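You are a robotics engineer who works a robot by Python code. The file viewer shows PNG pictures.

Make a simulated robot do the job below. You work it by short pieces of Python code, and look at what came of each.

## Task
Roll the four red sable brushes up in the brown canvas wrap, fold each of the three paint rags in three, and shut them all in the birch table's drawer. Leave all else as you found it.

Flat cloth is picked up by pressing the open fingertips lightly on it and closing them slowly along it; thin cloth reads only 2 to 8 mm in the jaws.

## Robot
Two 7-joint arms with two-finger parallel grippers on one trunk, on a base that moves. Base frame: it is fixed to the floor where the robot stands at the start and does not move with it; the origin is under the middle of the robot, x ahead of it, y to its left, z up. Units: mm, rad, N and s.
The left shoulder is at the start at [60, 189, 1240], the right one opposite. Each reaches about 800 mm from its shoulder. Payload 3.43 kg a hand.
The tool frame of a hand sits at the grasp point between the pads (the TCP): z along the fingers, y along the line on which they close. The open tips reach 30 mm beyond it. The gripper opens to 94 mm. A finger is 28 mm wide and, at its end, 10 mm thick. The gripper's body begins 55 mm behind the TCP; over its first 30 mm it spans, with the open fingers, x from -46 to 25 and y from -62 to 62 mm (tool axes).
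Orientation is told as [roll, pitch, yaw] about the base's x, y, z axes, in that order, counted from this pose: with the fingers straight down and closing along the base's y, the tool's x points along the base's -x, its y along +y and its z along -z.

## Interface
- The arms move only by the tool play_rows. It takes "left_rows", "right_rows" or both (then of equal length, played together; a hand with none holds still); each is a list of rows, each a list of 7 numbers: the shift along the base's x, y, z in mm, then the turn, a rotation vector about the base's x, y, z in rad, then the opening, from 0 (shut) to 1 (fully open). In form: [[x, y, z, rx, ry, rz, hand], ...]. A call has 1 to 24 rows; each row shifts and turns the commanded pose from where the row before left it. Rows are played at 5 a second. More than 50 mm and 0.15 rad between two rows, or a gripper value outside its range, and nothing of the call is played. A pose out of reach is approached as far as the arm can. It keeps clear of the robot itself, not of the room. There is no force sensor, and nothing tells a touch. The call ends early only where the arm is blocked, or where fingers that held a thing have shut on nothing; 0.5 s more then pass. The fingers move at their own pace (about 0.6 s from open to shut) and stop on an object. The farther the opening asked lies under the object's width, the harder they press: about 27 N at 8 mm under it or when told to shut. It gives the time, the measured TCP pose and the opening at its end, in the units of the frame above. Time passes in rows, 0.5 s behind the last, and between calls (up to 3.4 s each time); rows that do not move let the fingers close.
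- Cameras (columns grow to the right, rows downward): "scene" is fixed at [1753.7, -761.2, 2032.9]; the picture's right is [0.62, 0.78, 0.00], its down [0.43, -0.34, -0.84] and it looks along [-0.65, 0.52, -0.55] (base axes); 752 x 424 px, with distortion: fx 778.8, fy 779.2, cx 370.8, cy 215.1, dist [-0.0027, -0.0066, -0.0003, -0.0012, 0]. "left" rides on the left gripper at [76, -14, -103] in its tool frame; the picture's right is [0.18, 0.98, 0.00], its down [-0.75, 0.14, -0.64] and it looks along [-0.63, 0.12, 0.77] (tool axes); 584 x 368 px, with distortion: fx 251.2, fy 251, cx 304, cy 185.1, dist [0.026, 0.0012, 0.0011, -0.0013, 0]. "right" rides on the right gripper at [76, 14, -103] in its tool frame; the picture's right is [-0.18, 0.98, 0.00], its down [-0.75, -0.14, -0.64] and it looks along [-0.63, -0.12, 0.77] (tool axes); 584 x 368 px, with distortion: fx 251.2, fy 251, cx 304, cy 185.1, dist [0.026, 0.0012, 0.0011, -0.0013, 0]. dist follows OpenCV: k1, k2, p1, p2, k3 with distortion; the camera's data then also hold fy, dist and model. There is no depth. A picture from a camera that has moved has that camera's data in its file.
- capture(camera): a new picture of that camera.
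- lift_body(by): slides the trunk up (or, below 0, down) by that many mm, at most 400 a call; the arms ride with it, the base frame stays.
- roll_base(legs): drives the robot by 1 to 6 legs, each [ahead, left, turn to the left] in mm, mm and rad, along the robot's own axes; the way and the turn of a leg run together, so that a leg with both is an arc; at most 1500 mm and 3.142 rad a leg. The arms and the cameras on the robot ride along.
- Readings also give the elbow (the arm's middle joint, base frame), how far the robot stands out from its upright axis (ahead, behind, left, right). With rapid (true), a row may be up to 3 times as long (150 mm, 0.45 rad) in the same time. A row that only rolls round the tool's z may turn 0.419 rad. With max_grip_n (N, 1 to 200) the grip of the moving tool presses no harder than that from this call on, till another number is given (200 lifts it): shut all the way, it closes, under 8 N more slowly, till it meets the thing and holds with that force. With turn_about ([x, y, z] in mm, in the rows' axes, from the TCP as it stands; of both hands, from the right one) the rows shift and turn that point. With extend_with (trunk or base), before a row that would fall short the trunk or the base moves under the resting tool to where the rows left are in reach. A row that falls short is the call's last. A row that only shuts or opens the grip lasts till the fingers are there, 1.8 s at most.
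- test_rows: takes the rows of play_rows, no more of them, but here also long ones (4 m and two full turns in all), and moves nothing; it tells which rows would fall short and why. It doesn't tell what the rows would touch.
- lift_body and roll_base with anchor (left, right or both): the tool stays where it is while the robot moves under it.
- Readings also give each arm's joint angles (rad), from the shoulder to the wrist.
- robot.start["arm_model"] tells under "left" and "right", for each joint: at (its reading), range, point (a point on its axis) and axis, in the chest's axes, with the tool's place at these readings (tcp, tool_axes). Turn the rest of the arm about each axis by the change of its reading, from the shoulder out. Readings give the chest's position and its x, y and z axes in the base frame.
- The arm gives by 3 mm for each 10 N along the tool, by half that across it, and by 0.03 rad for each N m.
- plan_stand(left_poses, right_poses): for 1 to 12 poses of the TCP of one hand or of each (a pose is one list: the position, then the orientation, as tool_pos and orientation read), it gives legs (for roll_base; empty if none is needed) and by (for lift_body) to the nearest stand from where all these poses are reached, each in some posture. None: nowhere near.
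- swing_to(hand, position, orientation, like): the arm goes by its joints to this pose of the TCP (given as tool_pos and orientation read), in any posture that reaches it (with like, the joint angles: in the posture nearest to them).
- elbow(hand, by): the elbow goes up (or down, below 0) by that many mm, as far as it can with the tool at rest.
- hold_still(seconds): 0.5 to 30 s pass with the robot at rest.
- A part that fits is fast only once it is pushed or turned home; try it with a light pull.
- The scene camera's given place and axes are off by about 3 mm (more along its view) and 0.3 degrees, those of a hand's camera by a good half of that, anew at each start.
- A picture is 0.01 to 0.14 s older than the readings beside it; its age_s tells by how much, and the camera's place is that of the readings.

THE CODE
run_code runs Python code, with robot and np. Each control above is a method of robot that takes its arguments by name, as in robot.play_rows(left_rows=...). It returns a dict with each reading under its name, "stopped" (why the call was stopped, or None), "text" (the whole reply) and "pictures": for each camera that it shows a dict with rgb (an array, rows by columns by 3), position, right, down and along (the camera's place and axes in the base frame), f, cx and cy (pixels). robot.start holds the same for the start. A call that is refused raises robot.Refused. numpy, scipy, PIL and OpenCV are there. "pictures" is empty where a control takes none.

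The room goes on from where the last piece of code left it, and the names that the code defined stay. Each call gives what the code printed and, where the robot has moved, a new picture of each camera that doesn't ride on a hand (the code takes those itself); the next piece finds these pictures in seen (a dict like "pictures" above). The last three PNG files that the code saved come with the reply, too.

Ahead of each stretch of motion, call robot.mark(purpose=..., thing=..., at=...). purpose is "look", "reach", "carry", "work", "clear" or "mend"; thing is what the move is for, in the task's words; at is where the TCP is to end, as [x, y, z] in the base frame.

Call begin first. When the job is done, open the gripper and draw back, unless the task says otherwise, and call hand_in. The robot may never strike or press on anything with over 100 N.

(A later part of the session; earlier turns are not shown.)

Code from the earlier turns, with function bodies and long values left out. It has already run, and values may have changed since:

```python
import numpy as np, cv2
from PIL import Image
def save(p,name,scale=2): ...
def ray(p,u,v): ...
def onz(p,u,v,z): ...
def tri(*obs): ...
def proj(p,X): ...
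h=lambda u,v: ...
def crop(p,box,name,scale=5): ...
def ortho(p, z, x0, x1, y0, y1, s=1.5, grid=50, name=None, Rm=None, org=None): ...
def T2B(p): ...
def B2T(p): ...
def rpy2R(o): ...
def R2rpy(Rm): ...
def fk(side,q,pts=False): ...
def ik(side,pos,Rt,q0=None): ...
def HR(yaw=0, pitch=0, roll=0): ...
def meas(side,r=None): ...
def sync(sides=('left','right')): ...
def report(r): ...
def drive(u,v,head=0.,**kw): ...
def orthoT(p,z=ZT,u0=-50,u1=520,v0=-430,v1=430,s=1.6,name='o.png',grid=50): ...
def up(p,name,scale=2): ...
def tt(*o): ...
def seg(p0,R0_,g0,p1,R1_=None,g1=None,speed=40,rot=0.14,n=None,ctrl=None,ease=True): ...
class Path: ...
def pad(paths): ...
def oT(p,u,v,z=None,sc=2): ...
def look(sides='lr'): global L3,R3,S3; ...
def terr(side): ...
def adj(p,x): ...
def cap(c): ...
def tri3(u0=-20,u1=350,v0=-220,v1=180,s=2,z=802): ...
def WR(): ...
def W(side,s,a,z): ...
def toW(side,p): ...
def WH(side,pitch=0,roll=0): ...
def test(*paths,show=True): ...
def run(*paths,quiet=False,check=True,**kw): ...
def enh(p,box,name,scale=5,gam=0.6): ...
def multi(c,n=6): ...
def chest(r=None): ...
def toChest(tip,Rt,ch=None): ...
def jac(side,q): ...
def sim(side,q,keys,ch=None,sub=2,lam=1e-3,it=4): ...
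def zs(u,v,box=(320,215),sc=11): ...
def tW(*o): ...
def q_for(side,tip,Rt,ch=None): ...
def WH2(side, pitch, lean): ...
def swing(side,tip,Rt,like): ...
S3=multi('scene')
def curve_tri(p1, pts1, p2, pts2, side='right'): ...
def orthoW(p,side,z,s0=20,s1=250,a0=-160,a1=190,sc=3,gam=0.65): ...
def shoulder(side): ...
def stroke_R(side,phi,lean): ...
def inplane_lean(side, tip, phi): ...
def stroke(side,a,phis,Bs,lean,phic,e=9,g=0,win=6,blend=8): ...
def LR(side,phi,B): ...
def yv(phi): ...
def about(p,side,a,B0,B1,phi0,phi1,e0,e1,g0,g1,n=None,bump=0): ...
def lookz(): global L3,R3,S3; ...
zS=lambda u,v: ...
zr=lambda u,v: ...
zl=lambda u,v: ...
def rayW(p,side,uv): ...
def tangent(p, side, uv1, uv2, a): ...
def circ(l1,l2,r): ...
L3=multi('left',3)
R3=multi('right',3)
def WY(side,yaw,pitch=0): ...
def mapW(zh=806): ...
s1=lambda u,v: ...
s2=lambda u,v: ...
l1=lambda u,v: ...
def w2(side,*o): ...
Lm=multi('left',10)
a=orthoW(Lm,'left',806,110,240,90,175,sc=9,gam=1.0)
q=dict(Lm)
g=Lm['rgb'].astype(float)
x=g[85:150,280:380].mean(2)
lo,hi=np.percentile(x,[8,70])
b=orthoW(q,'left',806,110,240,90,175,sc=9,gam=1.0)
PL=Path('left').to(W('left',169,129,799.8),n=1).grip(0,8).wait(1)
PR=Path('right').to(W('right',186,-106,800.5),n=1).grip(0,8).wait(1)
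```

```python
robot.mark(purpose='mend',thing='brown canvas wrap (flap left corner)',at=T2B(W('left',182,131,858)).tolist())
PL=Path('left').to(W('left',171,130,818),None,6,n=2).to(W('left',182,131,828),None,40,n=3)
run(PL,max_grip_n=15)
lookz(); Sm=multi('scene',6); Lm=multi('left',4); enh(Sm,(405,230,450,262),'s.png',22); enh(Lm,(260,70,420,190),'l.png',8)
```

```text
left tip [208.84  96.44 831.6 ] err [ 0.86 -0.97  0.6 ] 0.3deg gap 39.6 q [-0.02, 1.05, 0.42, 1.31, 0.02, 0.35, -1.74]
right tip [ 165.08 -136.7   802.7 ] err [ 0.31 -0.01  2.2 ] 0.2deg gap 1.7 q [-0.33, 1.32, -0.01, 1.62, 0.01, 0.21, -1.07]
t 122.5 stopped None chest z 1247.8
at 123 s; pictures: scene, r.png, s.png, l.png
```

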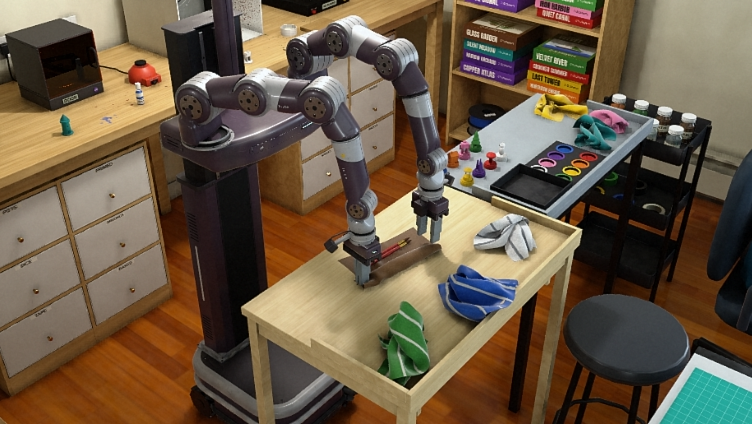

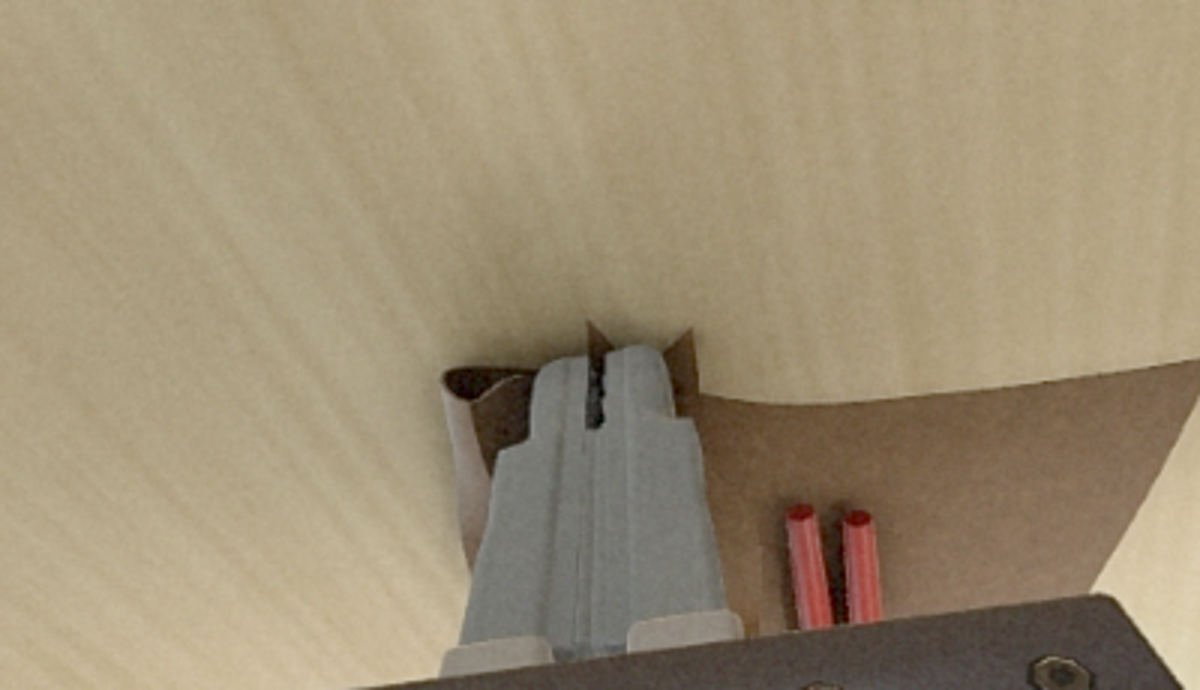

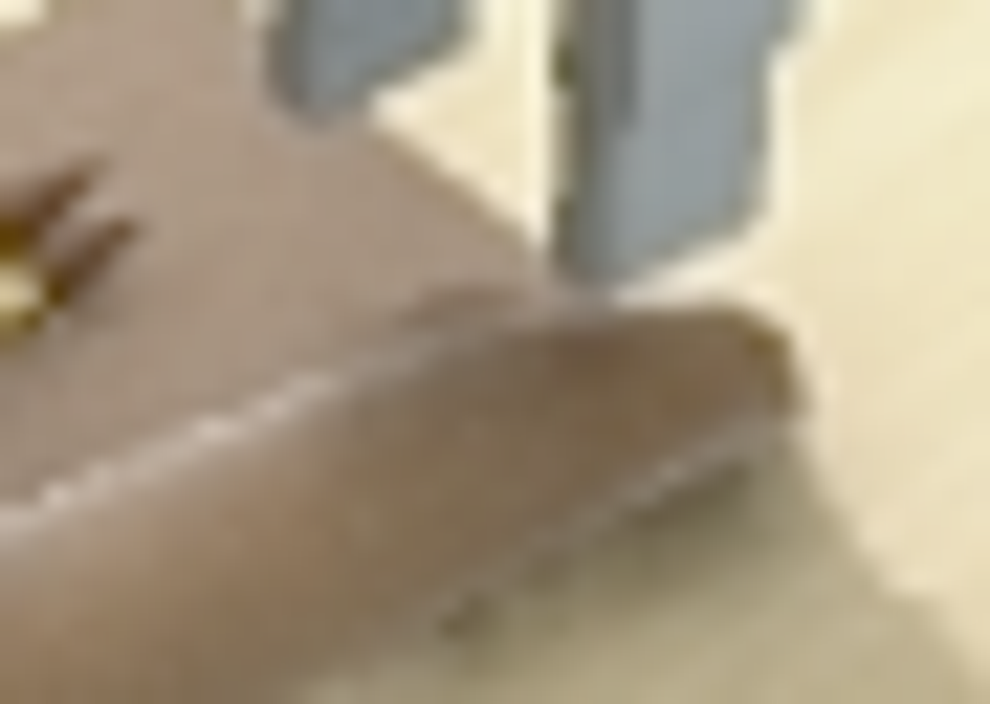

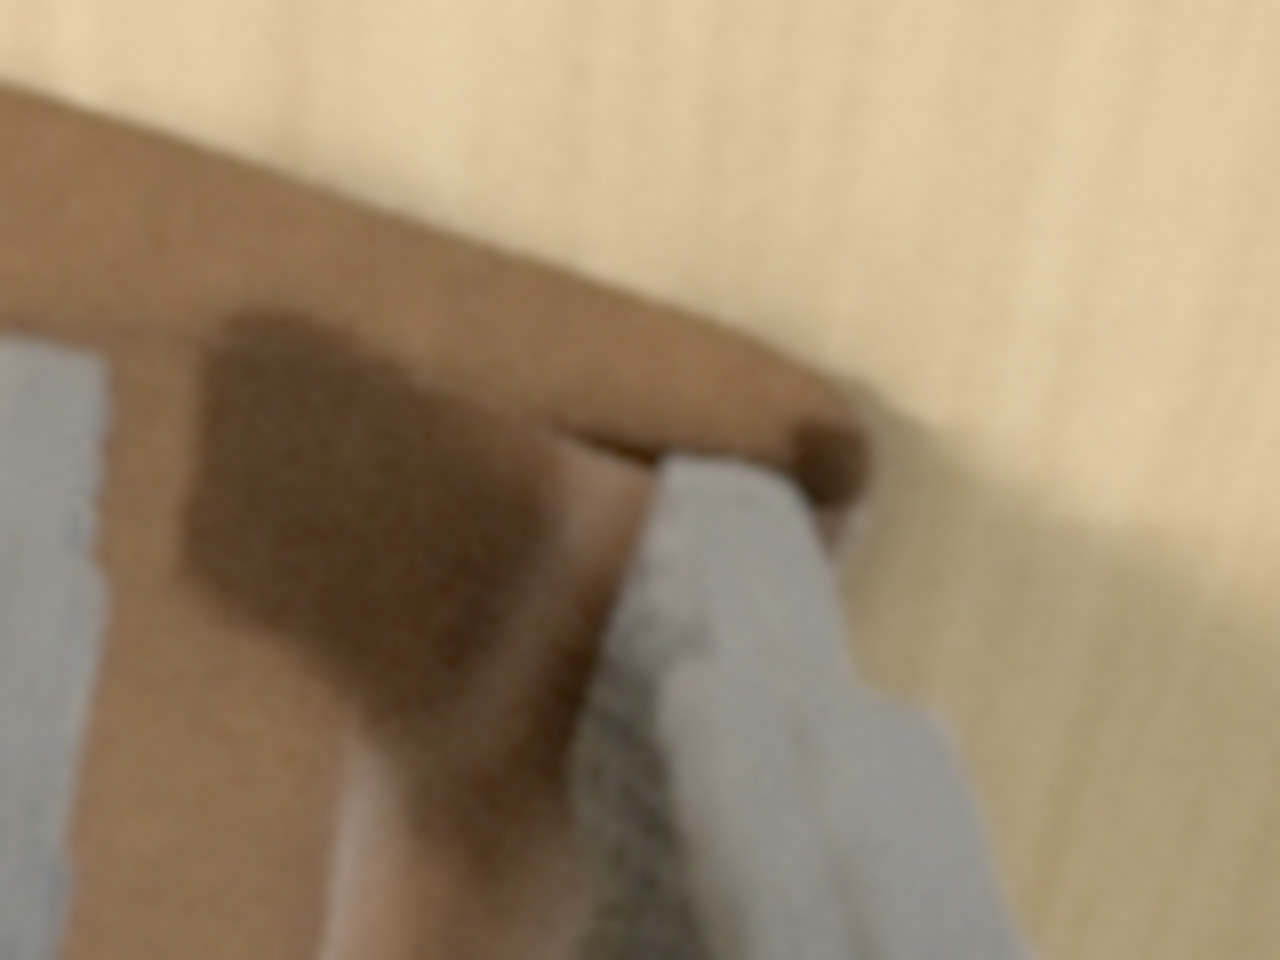

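```python
a=orthoW(Lm,'left',806,110,245,60,175,sc=6,gam=0.7)
b=orthoW(Lm,'left',818,110,245,60,175,sc=6,gam=0.7)
c=orthoW(Sm,'right',815,110,245,60,175,sc=6,gam=0.7)
Image.fromarray(np.hstack([a,b,c])).save('o.png')
l2=lambda u,v: zs(u,v,(260,70),8)
print(curve_tri(Sm,[s2(230,425),s2(400,355),s2(520,325),s2(620,305)],Lm,[l2(*p) for p in [(570,440),(560,540),(500,660),(440,750),(370,790),(340,950)]],'left'))
```

```text
[(array([188.  ,  78.76, 814.5 ]), 3.9, 149), (array([189.82, 100.83, 817.54]), 0.0, 124), (array([196.3 , 115.04, 818.82]), 0.0, 73), (array([199.81, 129.07, 817.11]), 0.1, 33)]
at 123 s; pictures: none, as the robot has not moved
```

```python
robot.mark(purpose='mend',thing='brown canvas wrap (flap left corner)',at=T2B(W('left',192,131,831)).tolist())
PL=Path('left').to(W('left',196,131,815),WH('left',-6),36,n=3).to(W('left',196,131,802.8),n=3).wait(1).to(W('left',192,131,800.9),None,0,n=8,ease=False).wait(1)
run(PL,max_grip_n=15)
lookz()
```

```text
left tip [218.59  94.62 805.87] err [ 0.76 -1.05  1.97] 0.2deg gap 2.2 q [-0.02, 1.09, 0.46, 1.28, 0.09, 0.19, -1.81]
right tip [ 165.13 -136.71  802.7 ] err [ 0.37 -0.02  2.2 ] 0.1deg gap 1.7 q [-0.33, 1.32, -0.01, 1.62, 0.01, 0.21, -1.07]
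t 127.9 stopped None chest z 1247.8
at 128 s; pictures: scene, s.png, r.png, l.png
```

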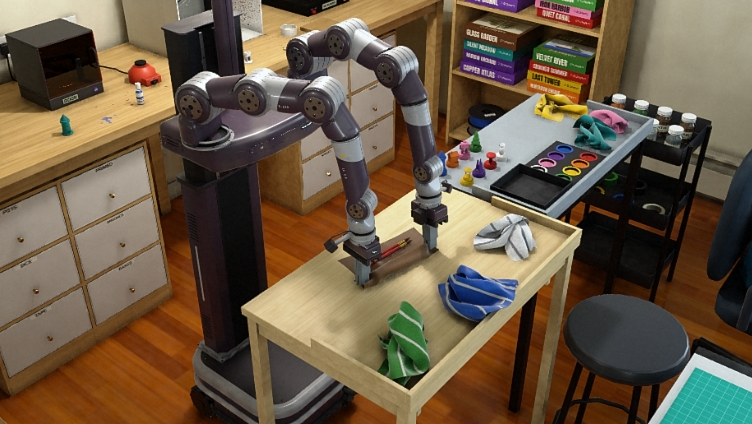

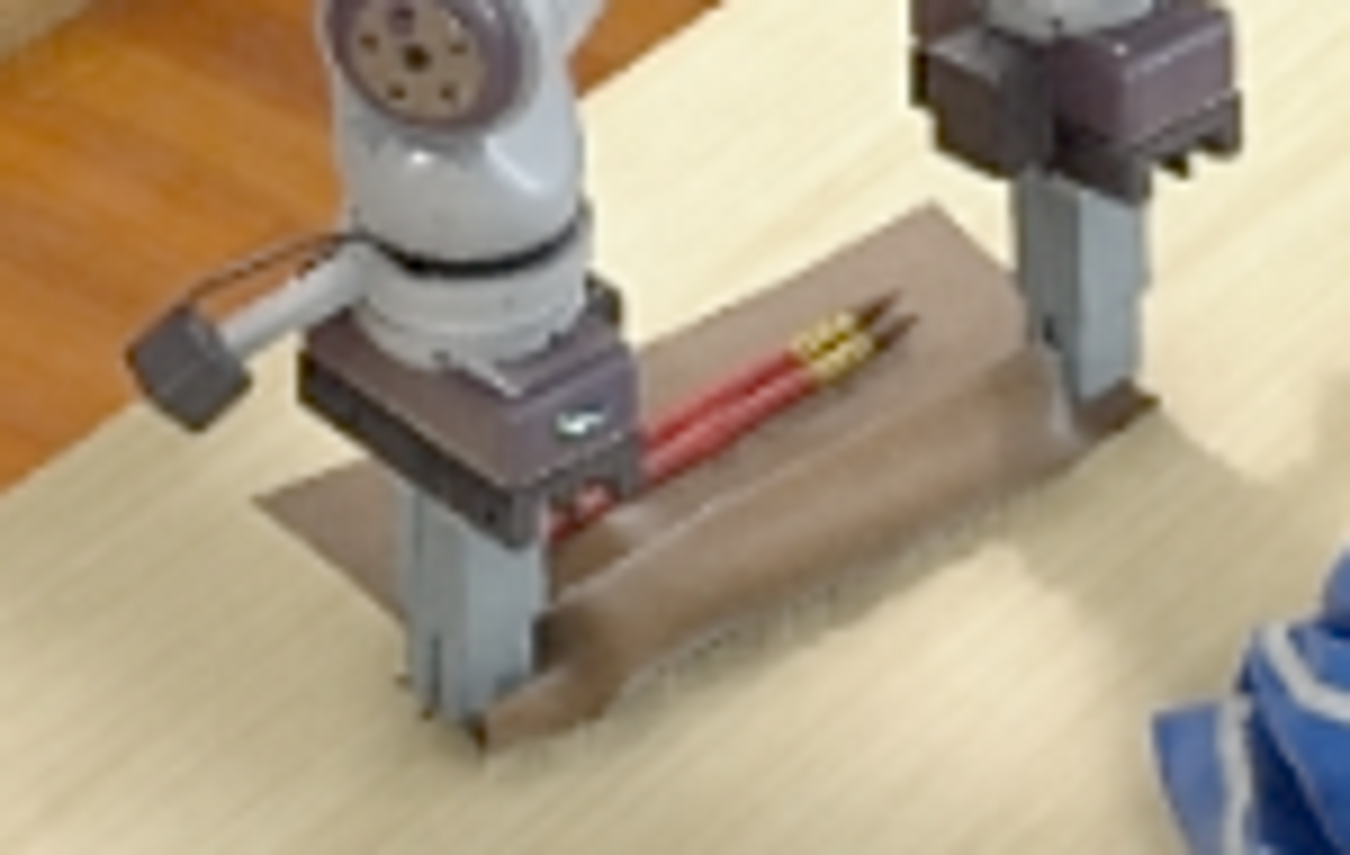

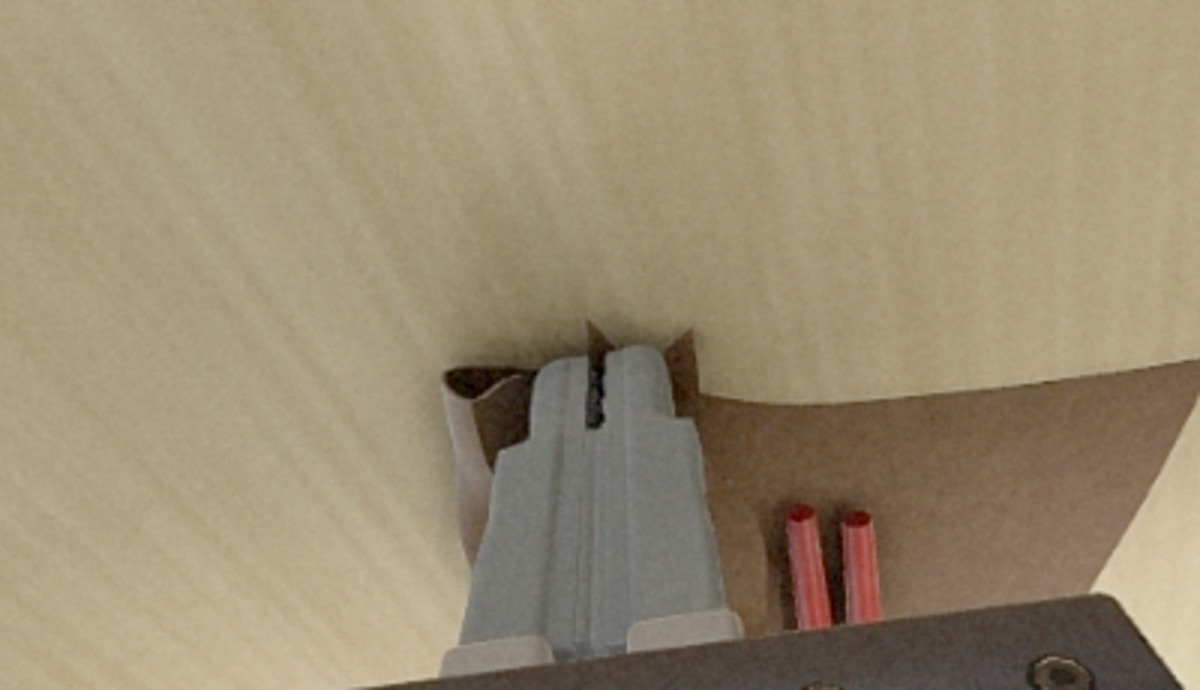

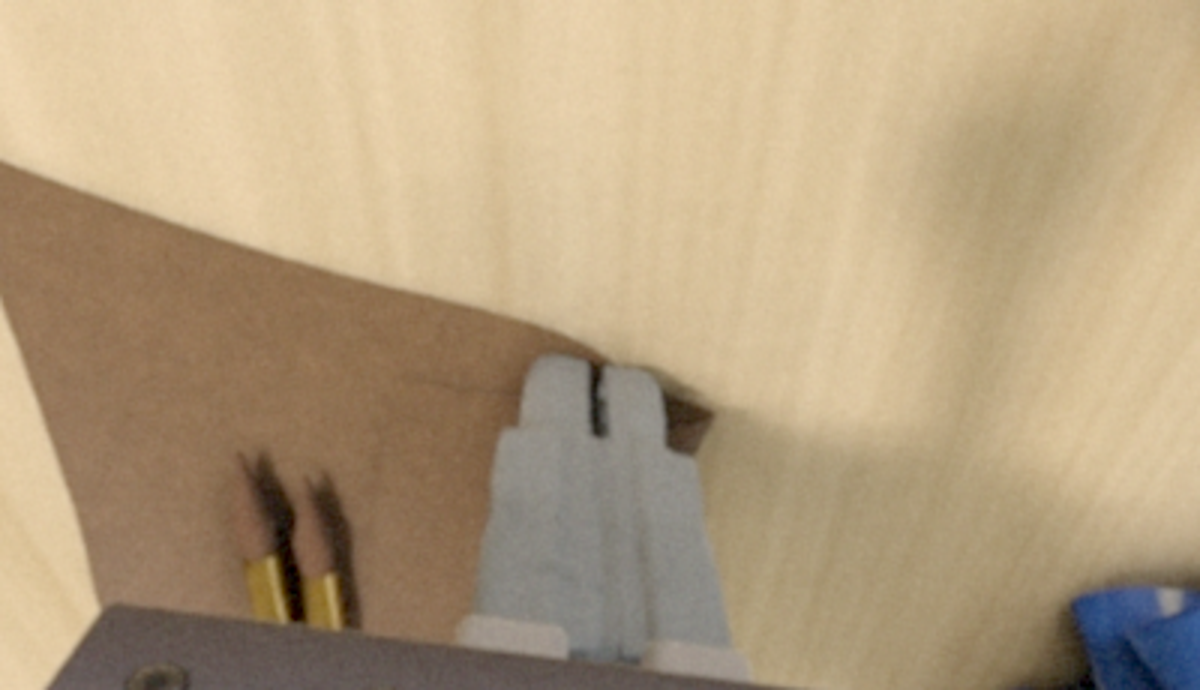

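```python
robot.mark(purpose='mend',thing='brown canvas wrap (lift flap to bring the four brushes together)',at=T2B(W('right',182,-106,900)).tolist())
PL=Path('left').to(W('left',183,132,858),WH('left'),n=7)
PR=Path('right').to(W('right',182,-106,872),n=7)
run(PL,PR,max_grip_n=15)
lookz()
```

```text
left tip [209.91  97.9  861.8 ] err [ 0.77 -0.31  0.8 ] 0.4deg gap 2.2 q [-0.02, 0.97, 0.41, 1.36, 0.01, 0.4, -1.74]
right tip [ 160.41 -135.57  872.9 ] err [-0.42  0.42  0.9 ] 0.2deg gap 1.7 q [-0.34, 1.1, -0.0, 1.78, 0.01, 0.27, -1.06]
t 129.8 stopped None chest z 1247.8
at 130 s; pictures: scene, s.png, r.png, l.png
```

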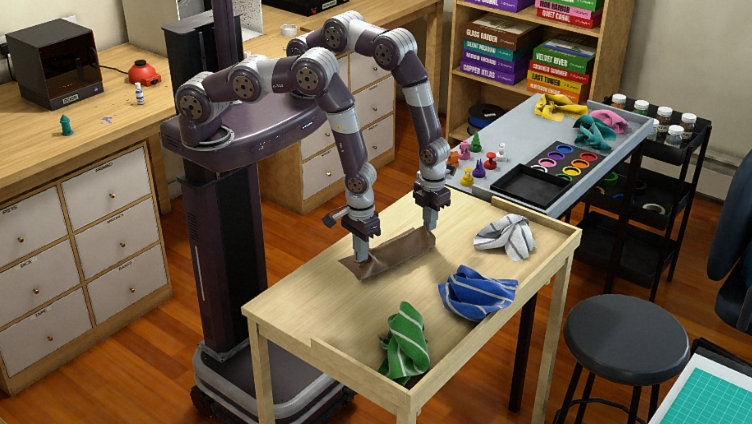

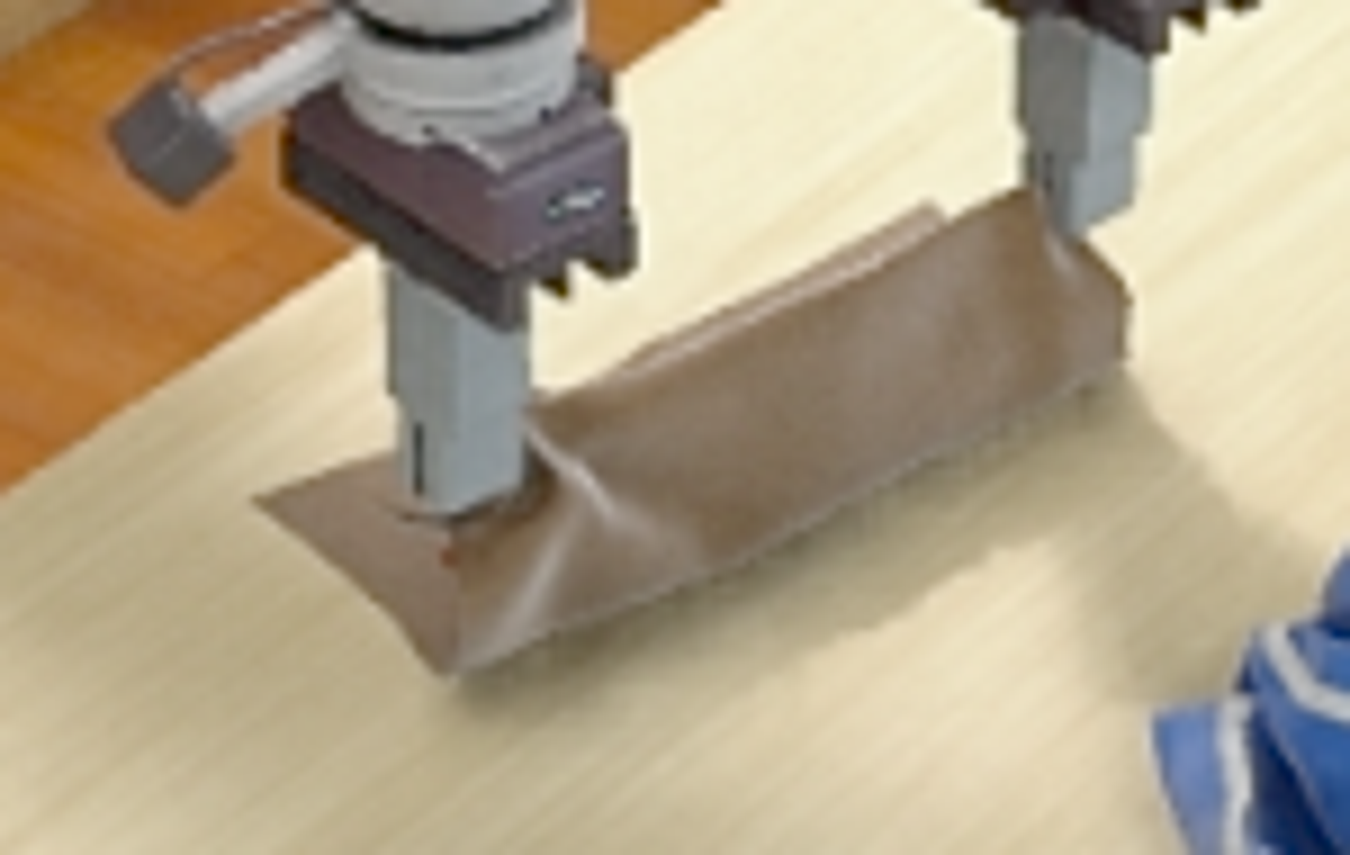

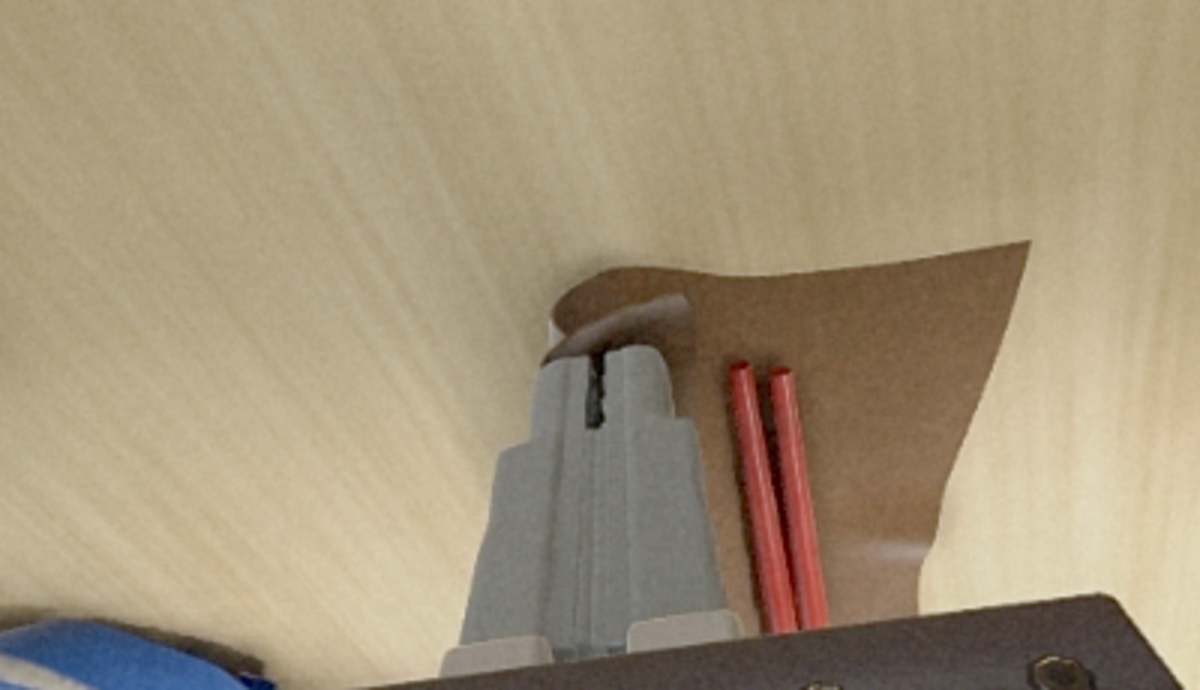

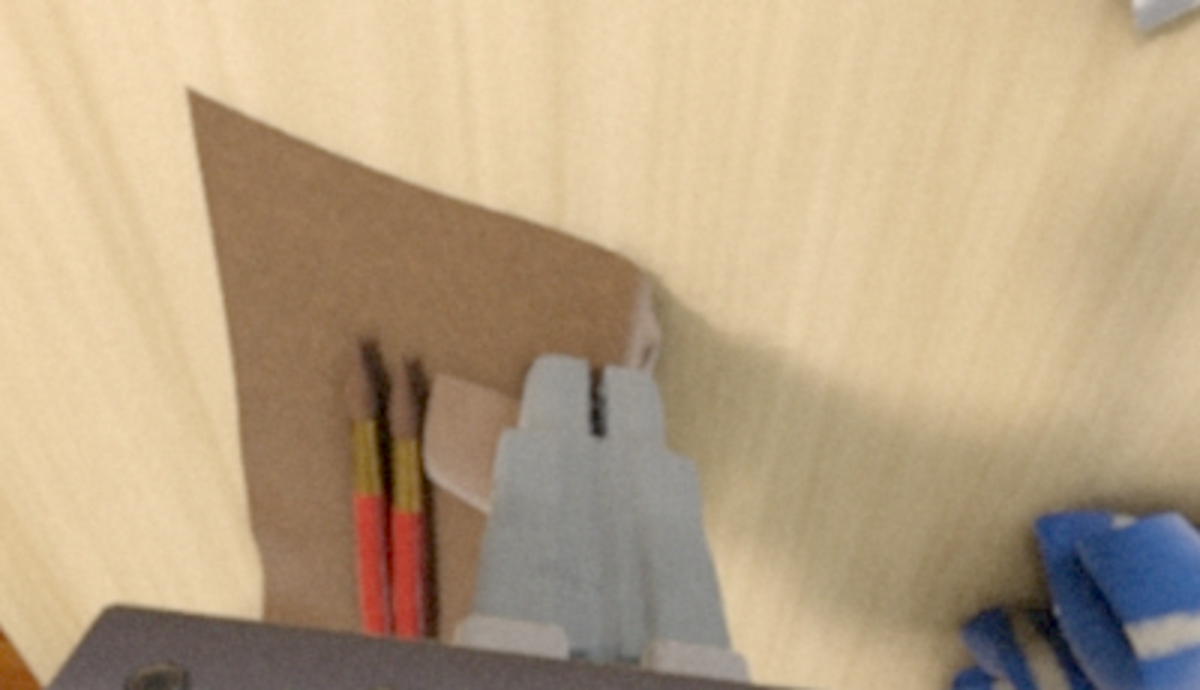

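```python
PL=Path('left').to(W('left',166,134,878),n=5)
PR=Path('right').to(W('right',166,-106,897),n=5)
run(PL,PR,max_grip_n=15)
lookz()
```

```text
left tip [192.9  102.05 882.  ] err [ 0.15 -1.09  1.  ] 0.4deg gap 2.2 q [-0.01, 0.87, 0.45, 1.46, 0.01, 0.37, -1.75]
right tip [ 145.07 -133.64  897.7 ] err [-0.01 -0.42  0.7 ] 0.2deg gap 1.7 q [-0.36, 1.01, 0.01, 1.87, 0.01, 0.25, -1.04]
t 131.3 stopped None chest z 1247.8
at 132 s; pictures: scene, s.png, r.png, l.png
```

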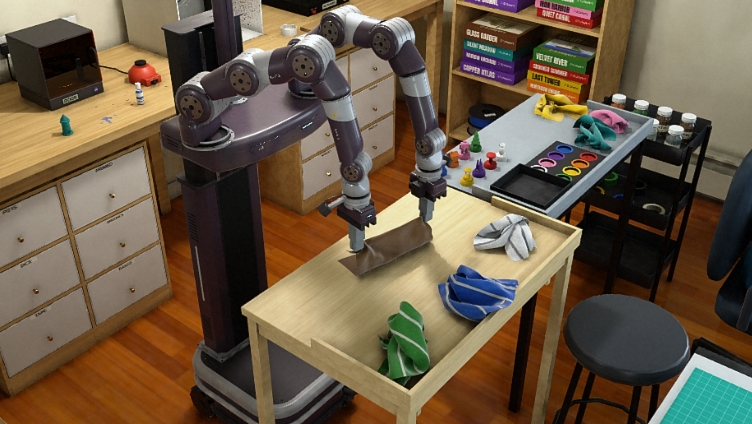

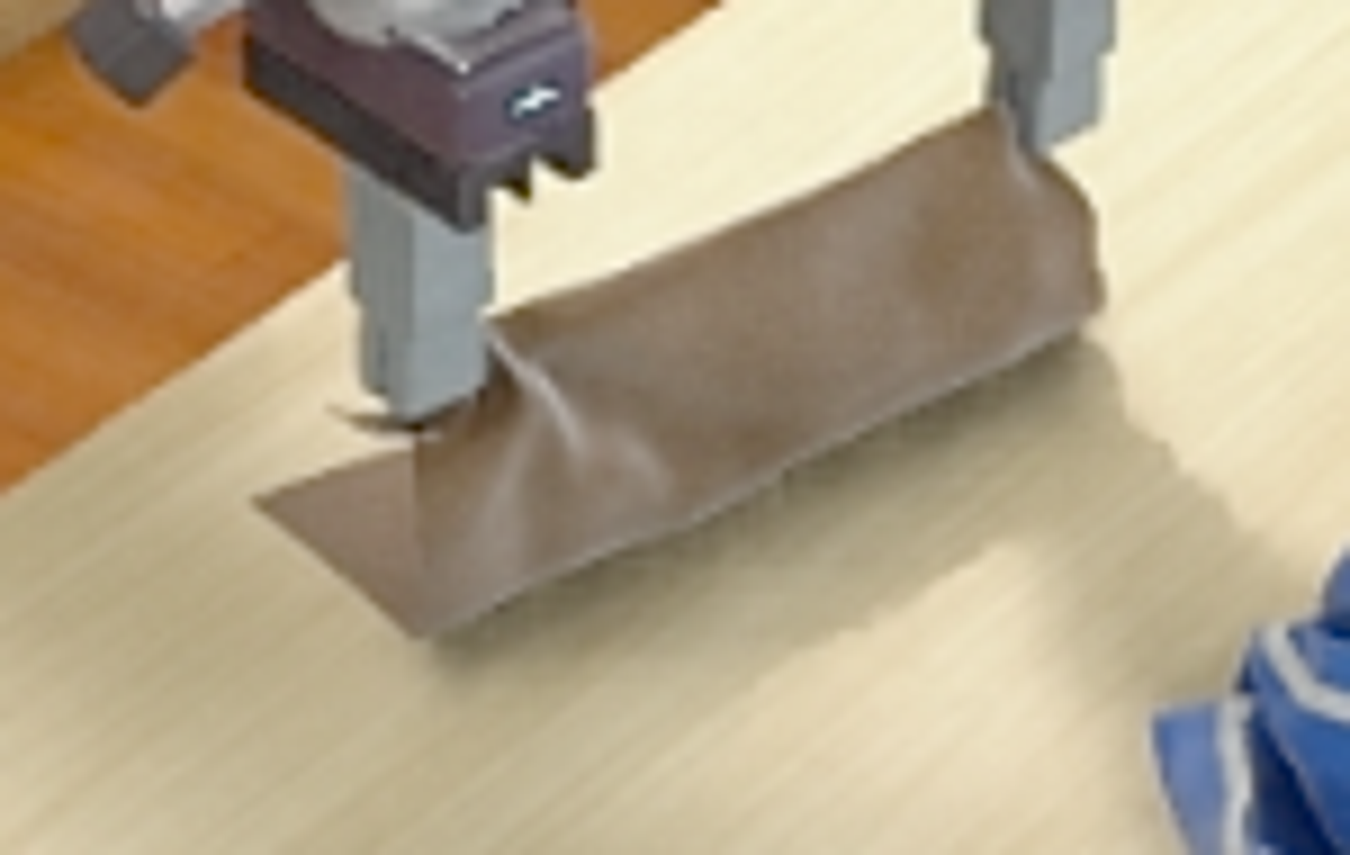

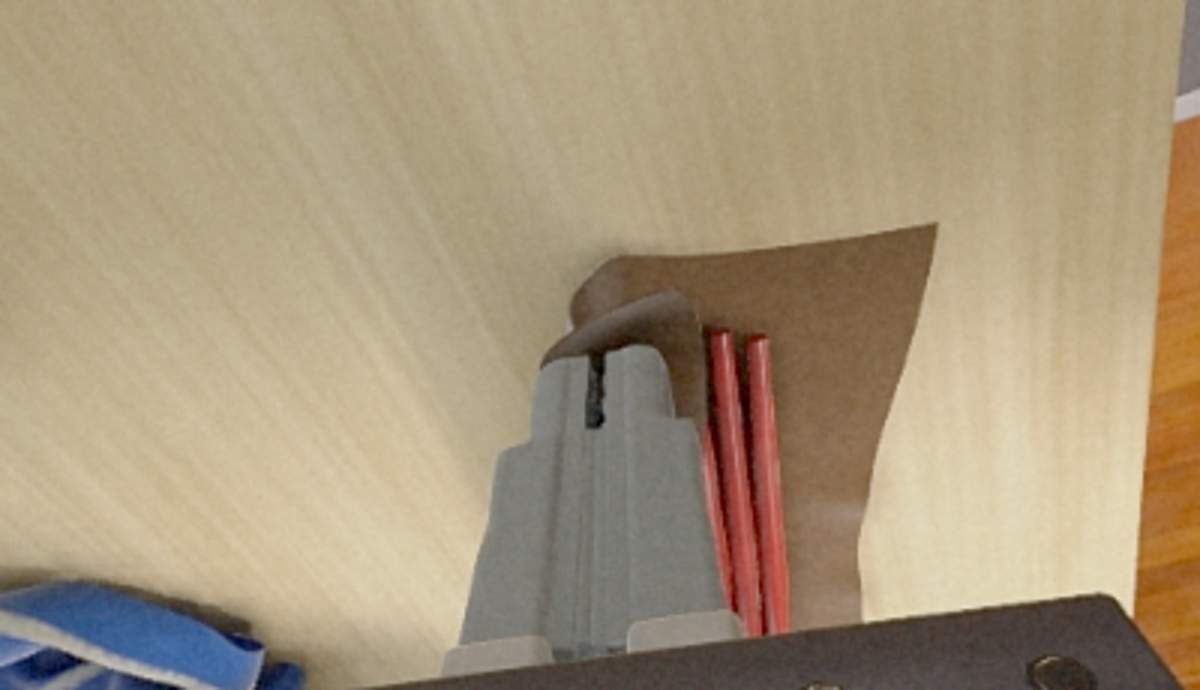

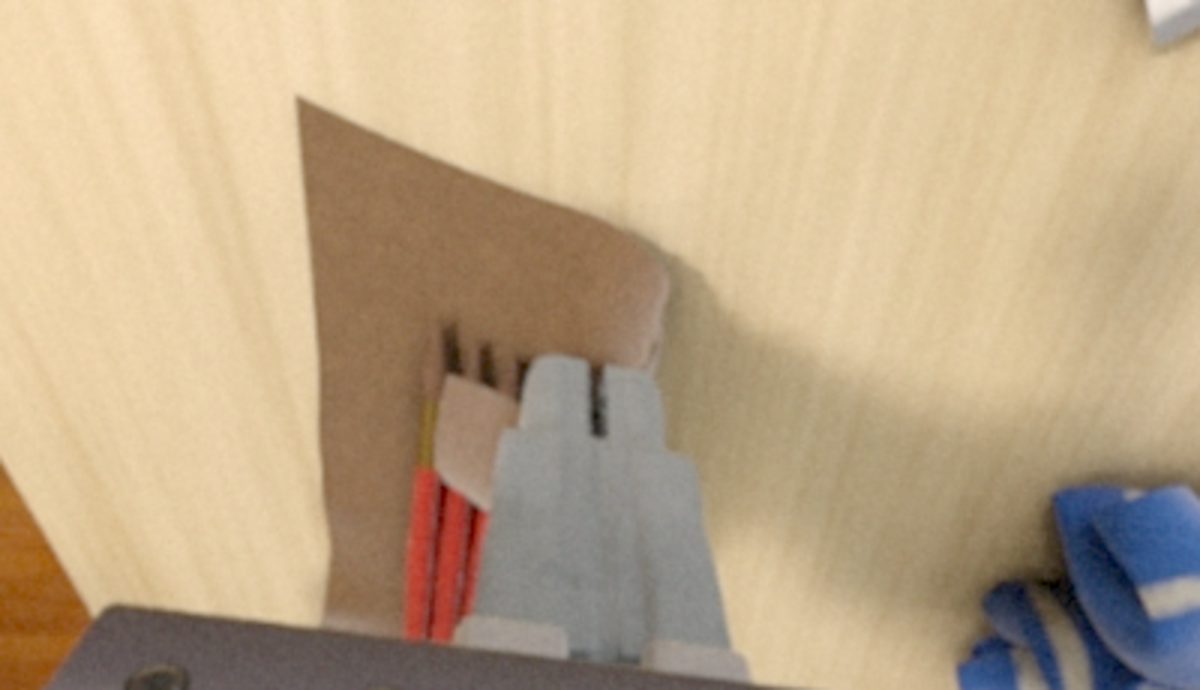

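```python
robot.mark(purpose='mend',thing='brown canvas wrap (lay the flap back)',at=T2B(W('right',236,-106,835)).tolist())
PL=Path('left'); PR=Path('right')
for th in [5,20,35,50,65,76,82]:
    t=np.radians(th)
    PL.to(W('left',175+76*np.sin(t),134,802+76*np.cos(t)),n=1); PR.to(W('right',175+94*np.sin(t),-106-3*np.sin(t),802+94*np.cos(t)),n=1)
PL.to(W('left',240,134,804),n=4); PR.to(W('right',238,-109,805),n=4)
run(PL,PR,max_grip_n=15)
lookz()
```

```text
left tip [266.13  89.03 807.8 ] err [ 0.5  -1.25  0.8 ] 0.1deg gap 2.2 q [-0.04, 1.3, 0.28, 1.0, -0.0, 0.56, -1.71]
right tip [ 215.81 -148.95  805.8 ] err [ 0.35 -0.28  0.8 ] 0.3deg gap 1.7 q [-0.27, 1.37, -0.02, 1.41, 0.0, 0.38, -1.13]
t 134.2 stopped None chest z 1247.8
at 134 s; pictures: scene, s.png, r.png, l.png
```

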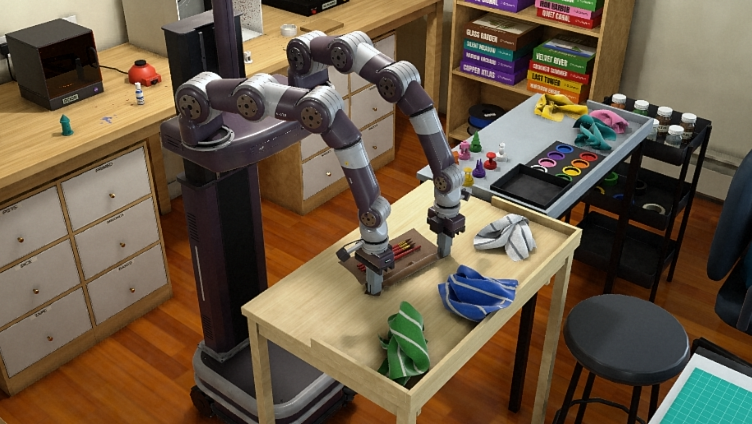

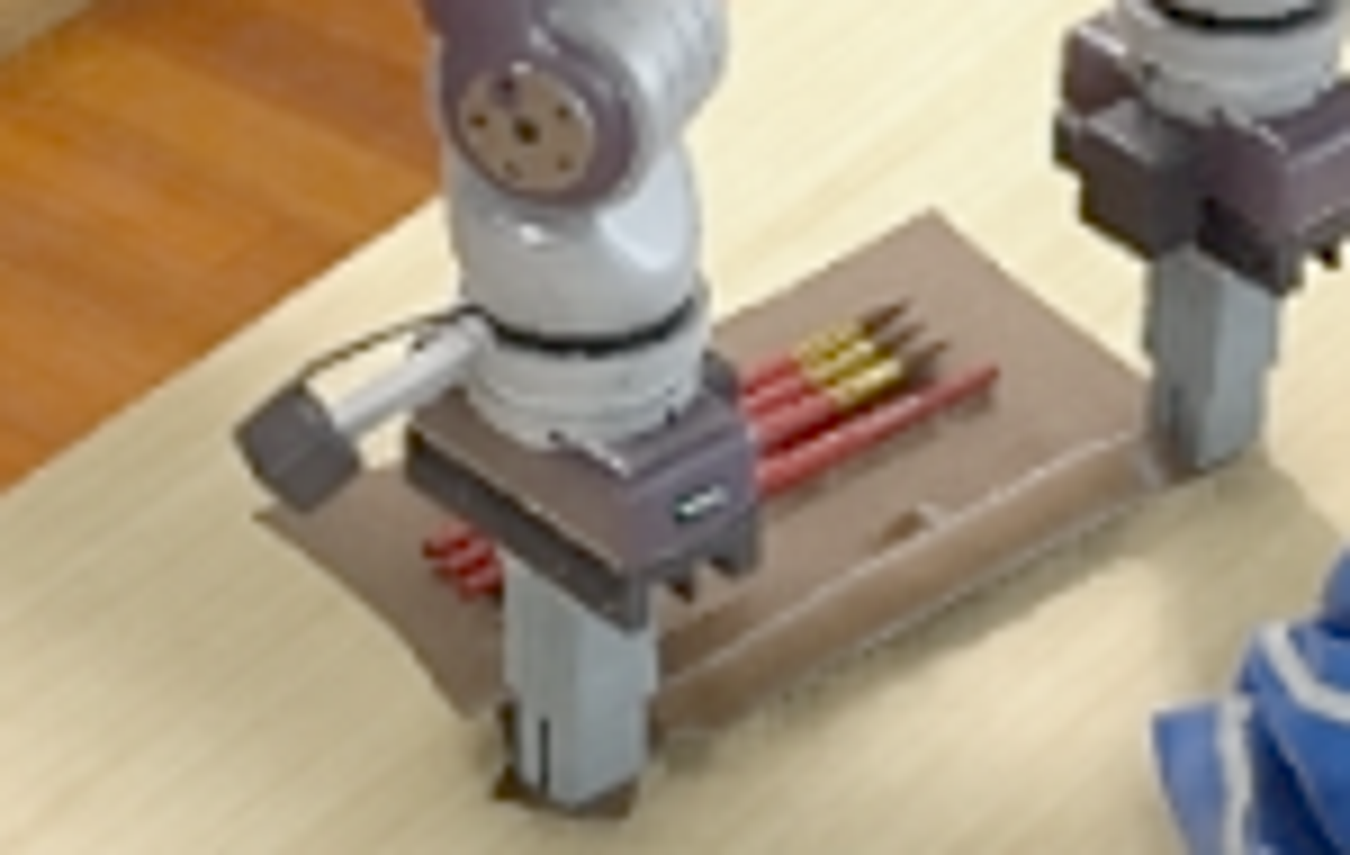

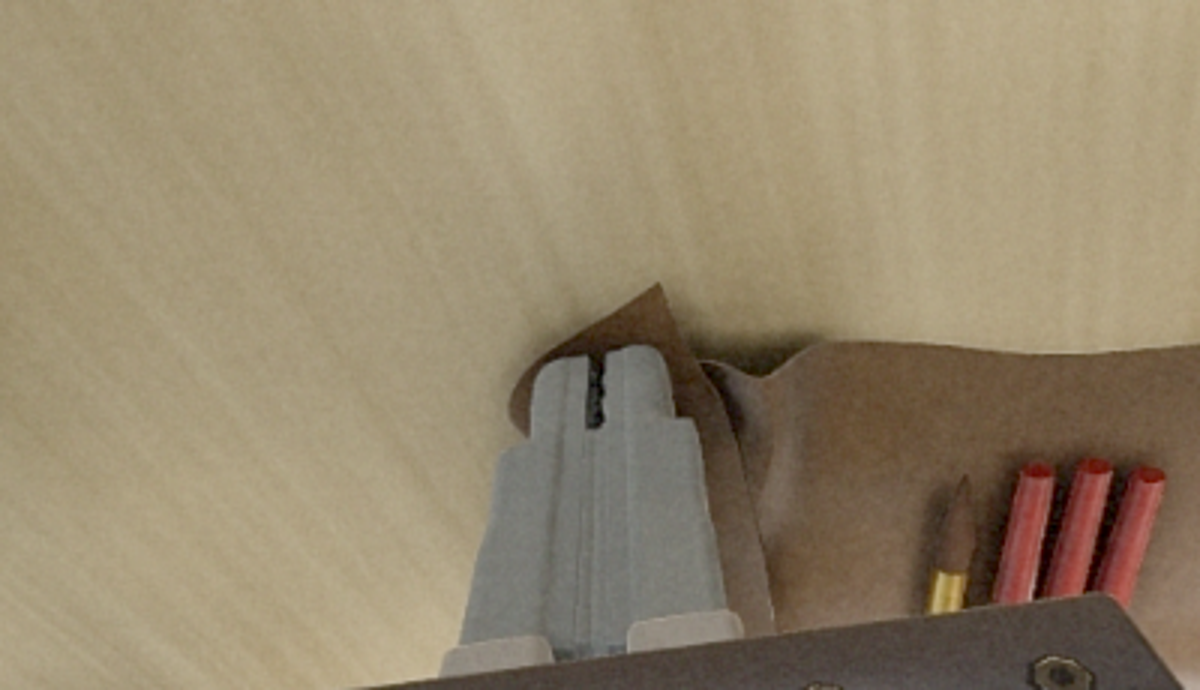

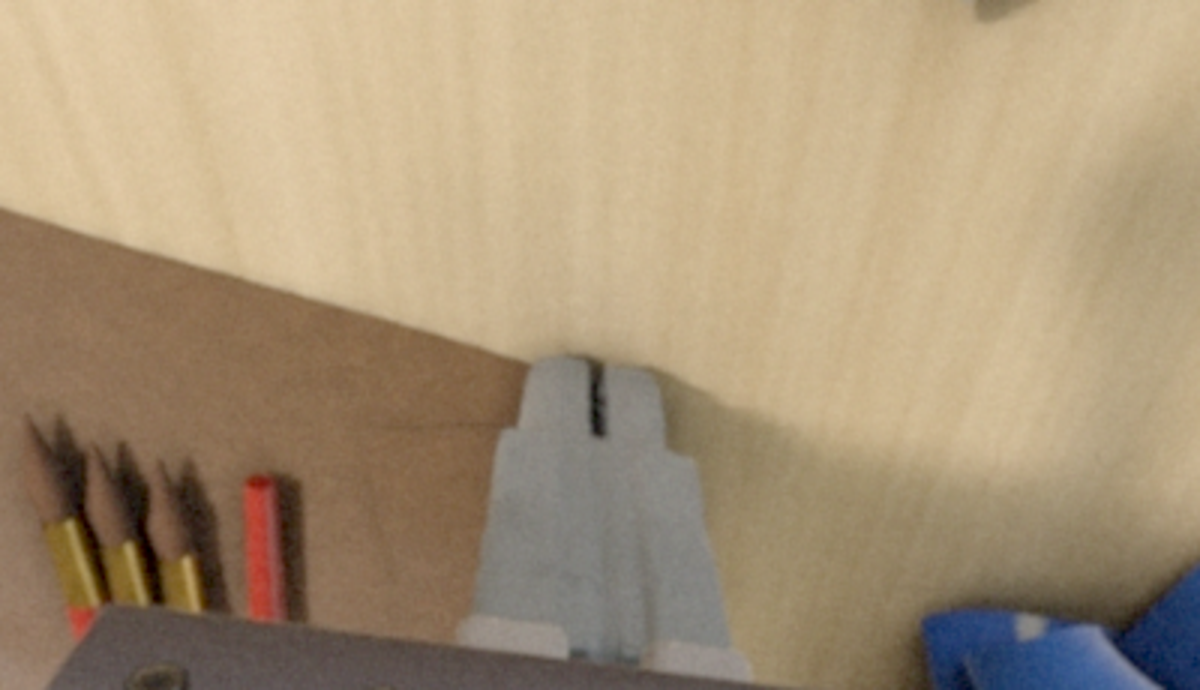

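```python
robot.mark(purpose='clear',thing='brown canvas wrap',at=T2B(W('right',110,-75,875)).tolist())
PL=Path('left').to(W('left',243,134,803.5),n=3).grip(14,2).to(W('left',243,134,836),None,16,n=3).to(W('left',118,140,845),None,30,n=6,ctrl=[W('left',230,134,862),W('left',150,140,855)])
PR=Path('right').to(W('right',260,-109,804),n=3).grip(14,2).to(W('right',260,-109,836),None,16,n=3).to(W('right',95,-72,845),None,30,n=6,ctrl=[W('right',245,-109,862),W('right',130,-75,855)])
run(PL,PR,max_grip_n=15)
lookz()
a=orthoW(L3,'left',806,50,300,-150,190,sc=2.6); b=orthoW(R3,'right',804,50,300,-150,190,sc=2.6); c=orthoW(S3,'right',804,50,300,-150,190,sc=2.6)
Image.fromarray(np.vstack([np.hstack([a,b]),np.hstack([c,c*0])])).save('o.png'); enh(S3,(320,210,470,305),'s.png',9)
```

```text
left tip [146.62 117.41 848.8 ] err [0.1  0.03 0.8 ] 0.2deg gap 30.0 q [0.03, 0.85, 0.56, 1.54, 0.01, 0.19, -1.78]
right tip [ 80.56 -87.3  846.  ] err [-0.49  0.11  1.  ] 0.1deg gap 29.5 q [-0.55, 1.05, 0.16, 1.86, 0.0, 0.07, -0.85]
t 143.4 stopped None chest z 1247.8
at 143 s; pictures: scene, l.png, o.png, s.png
```

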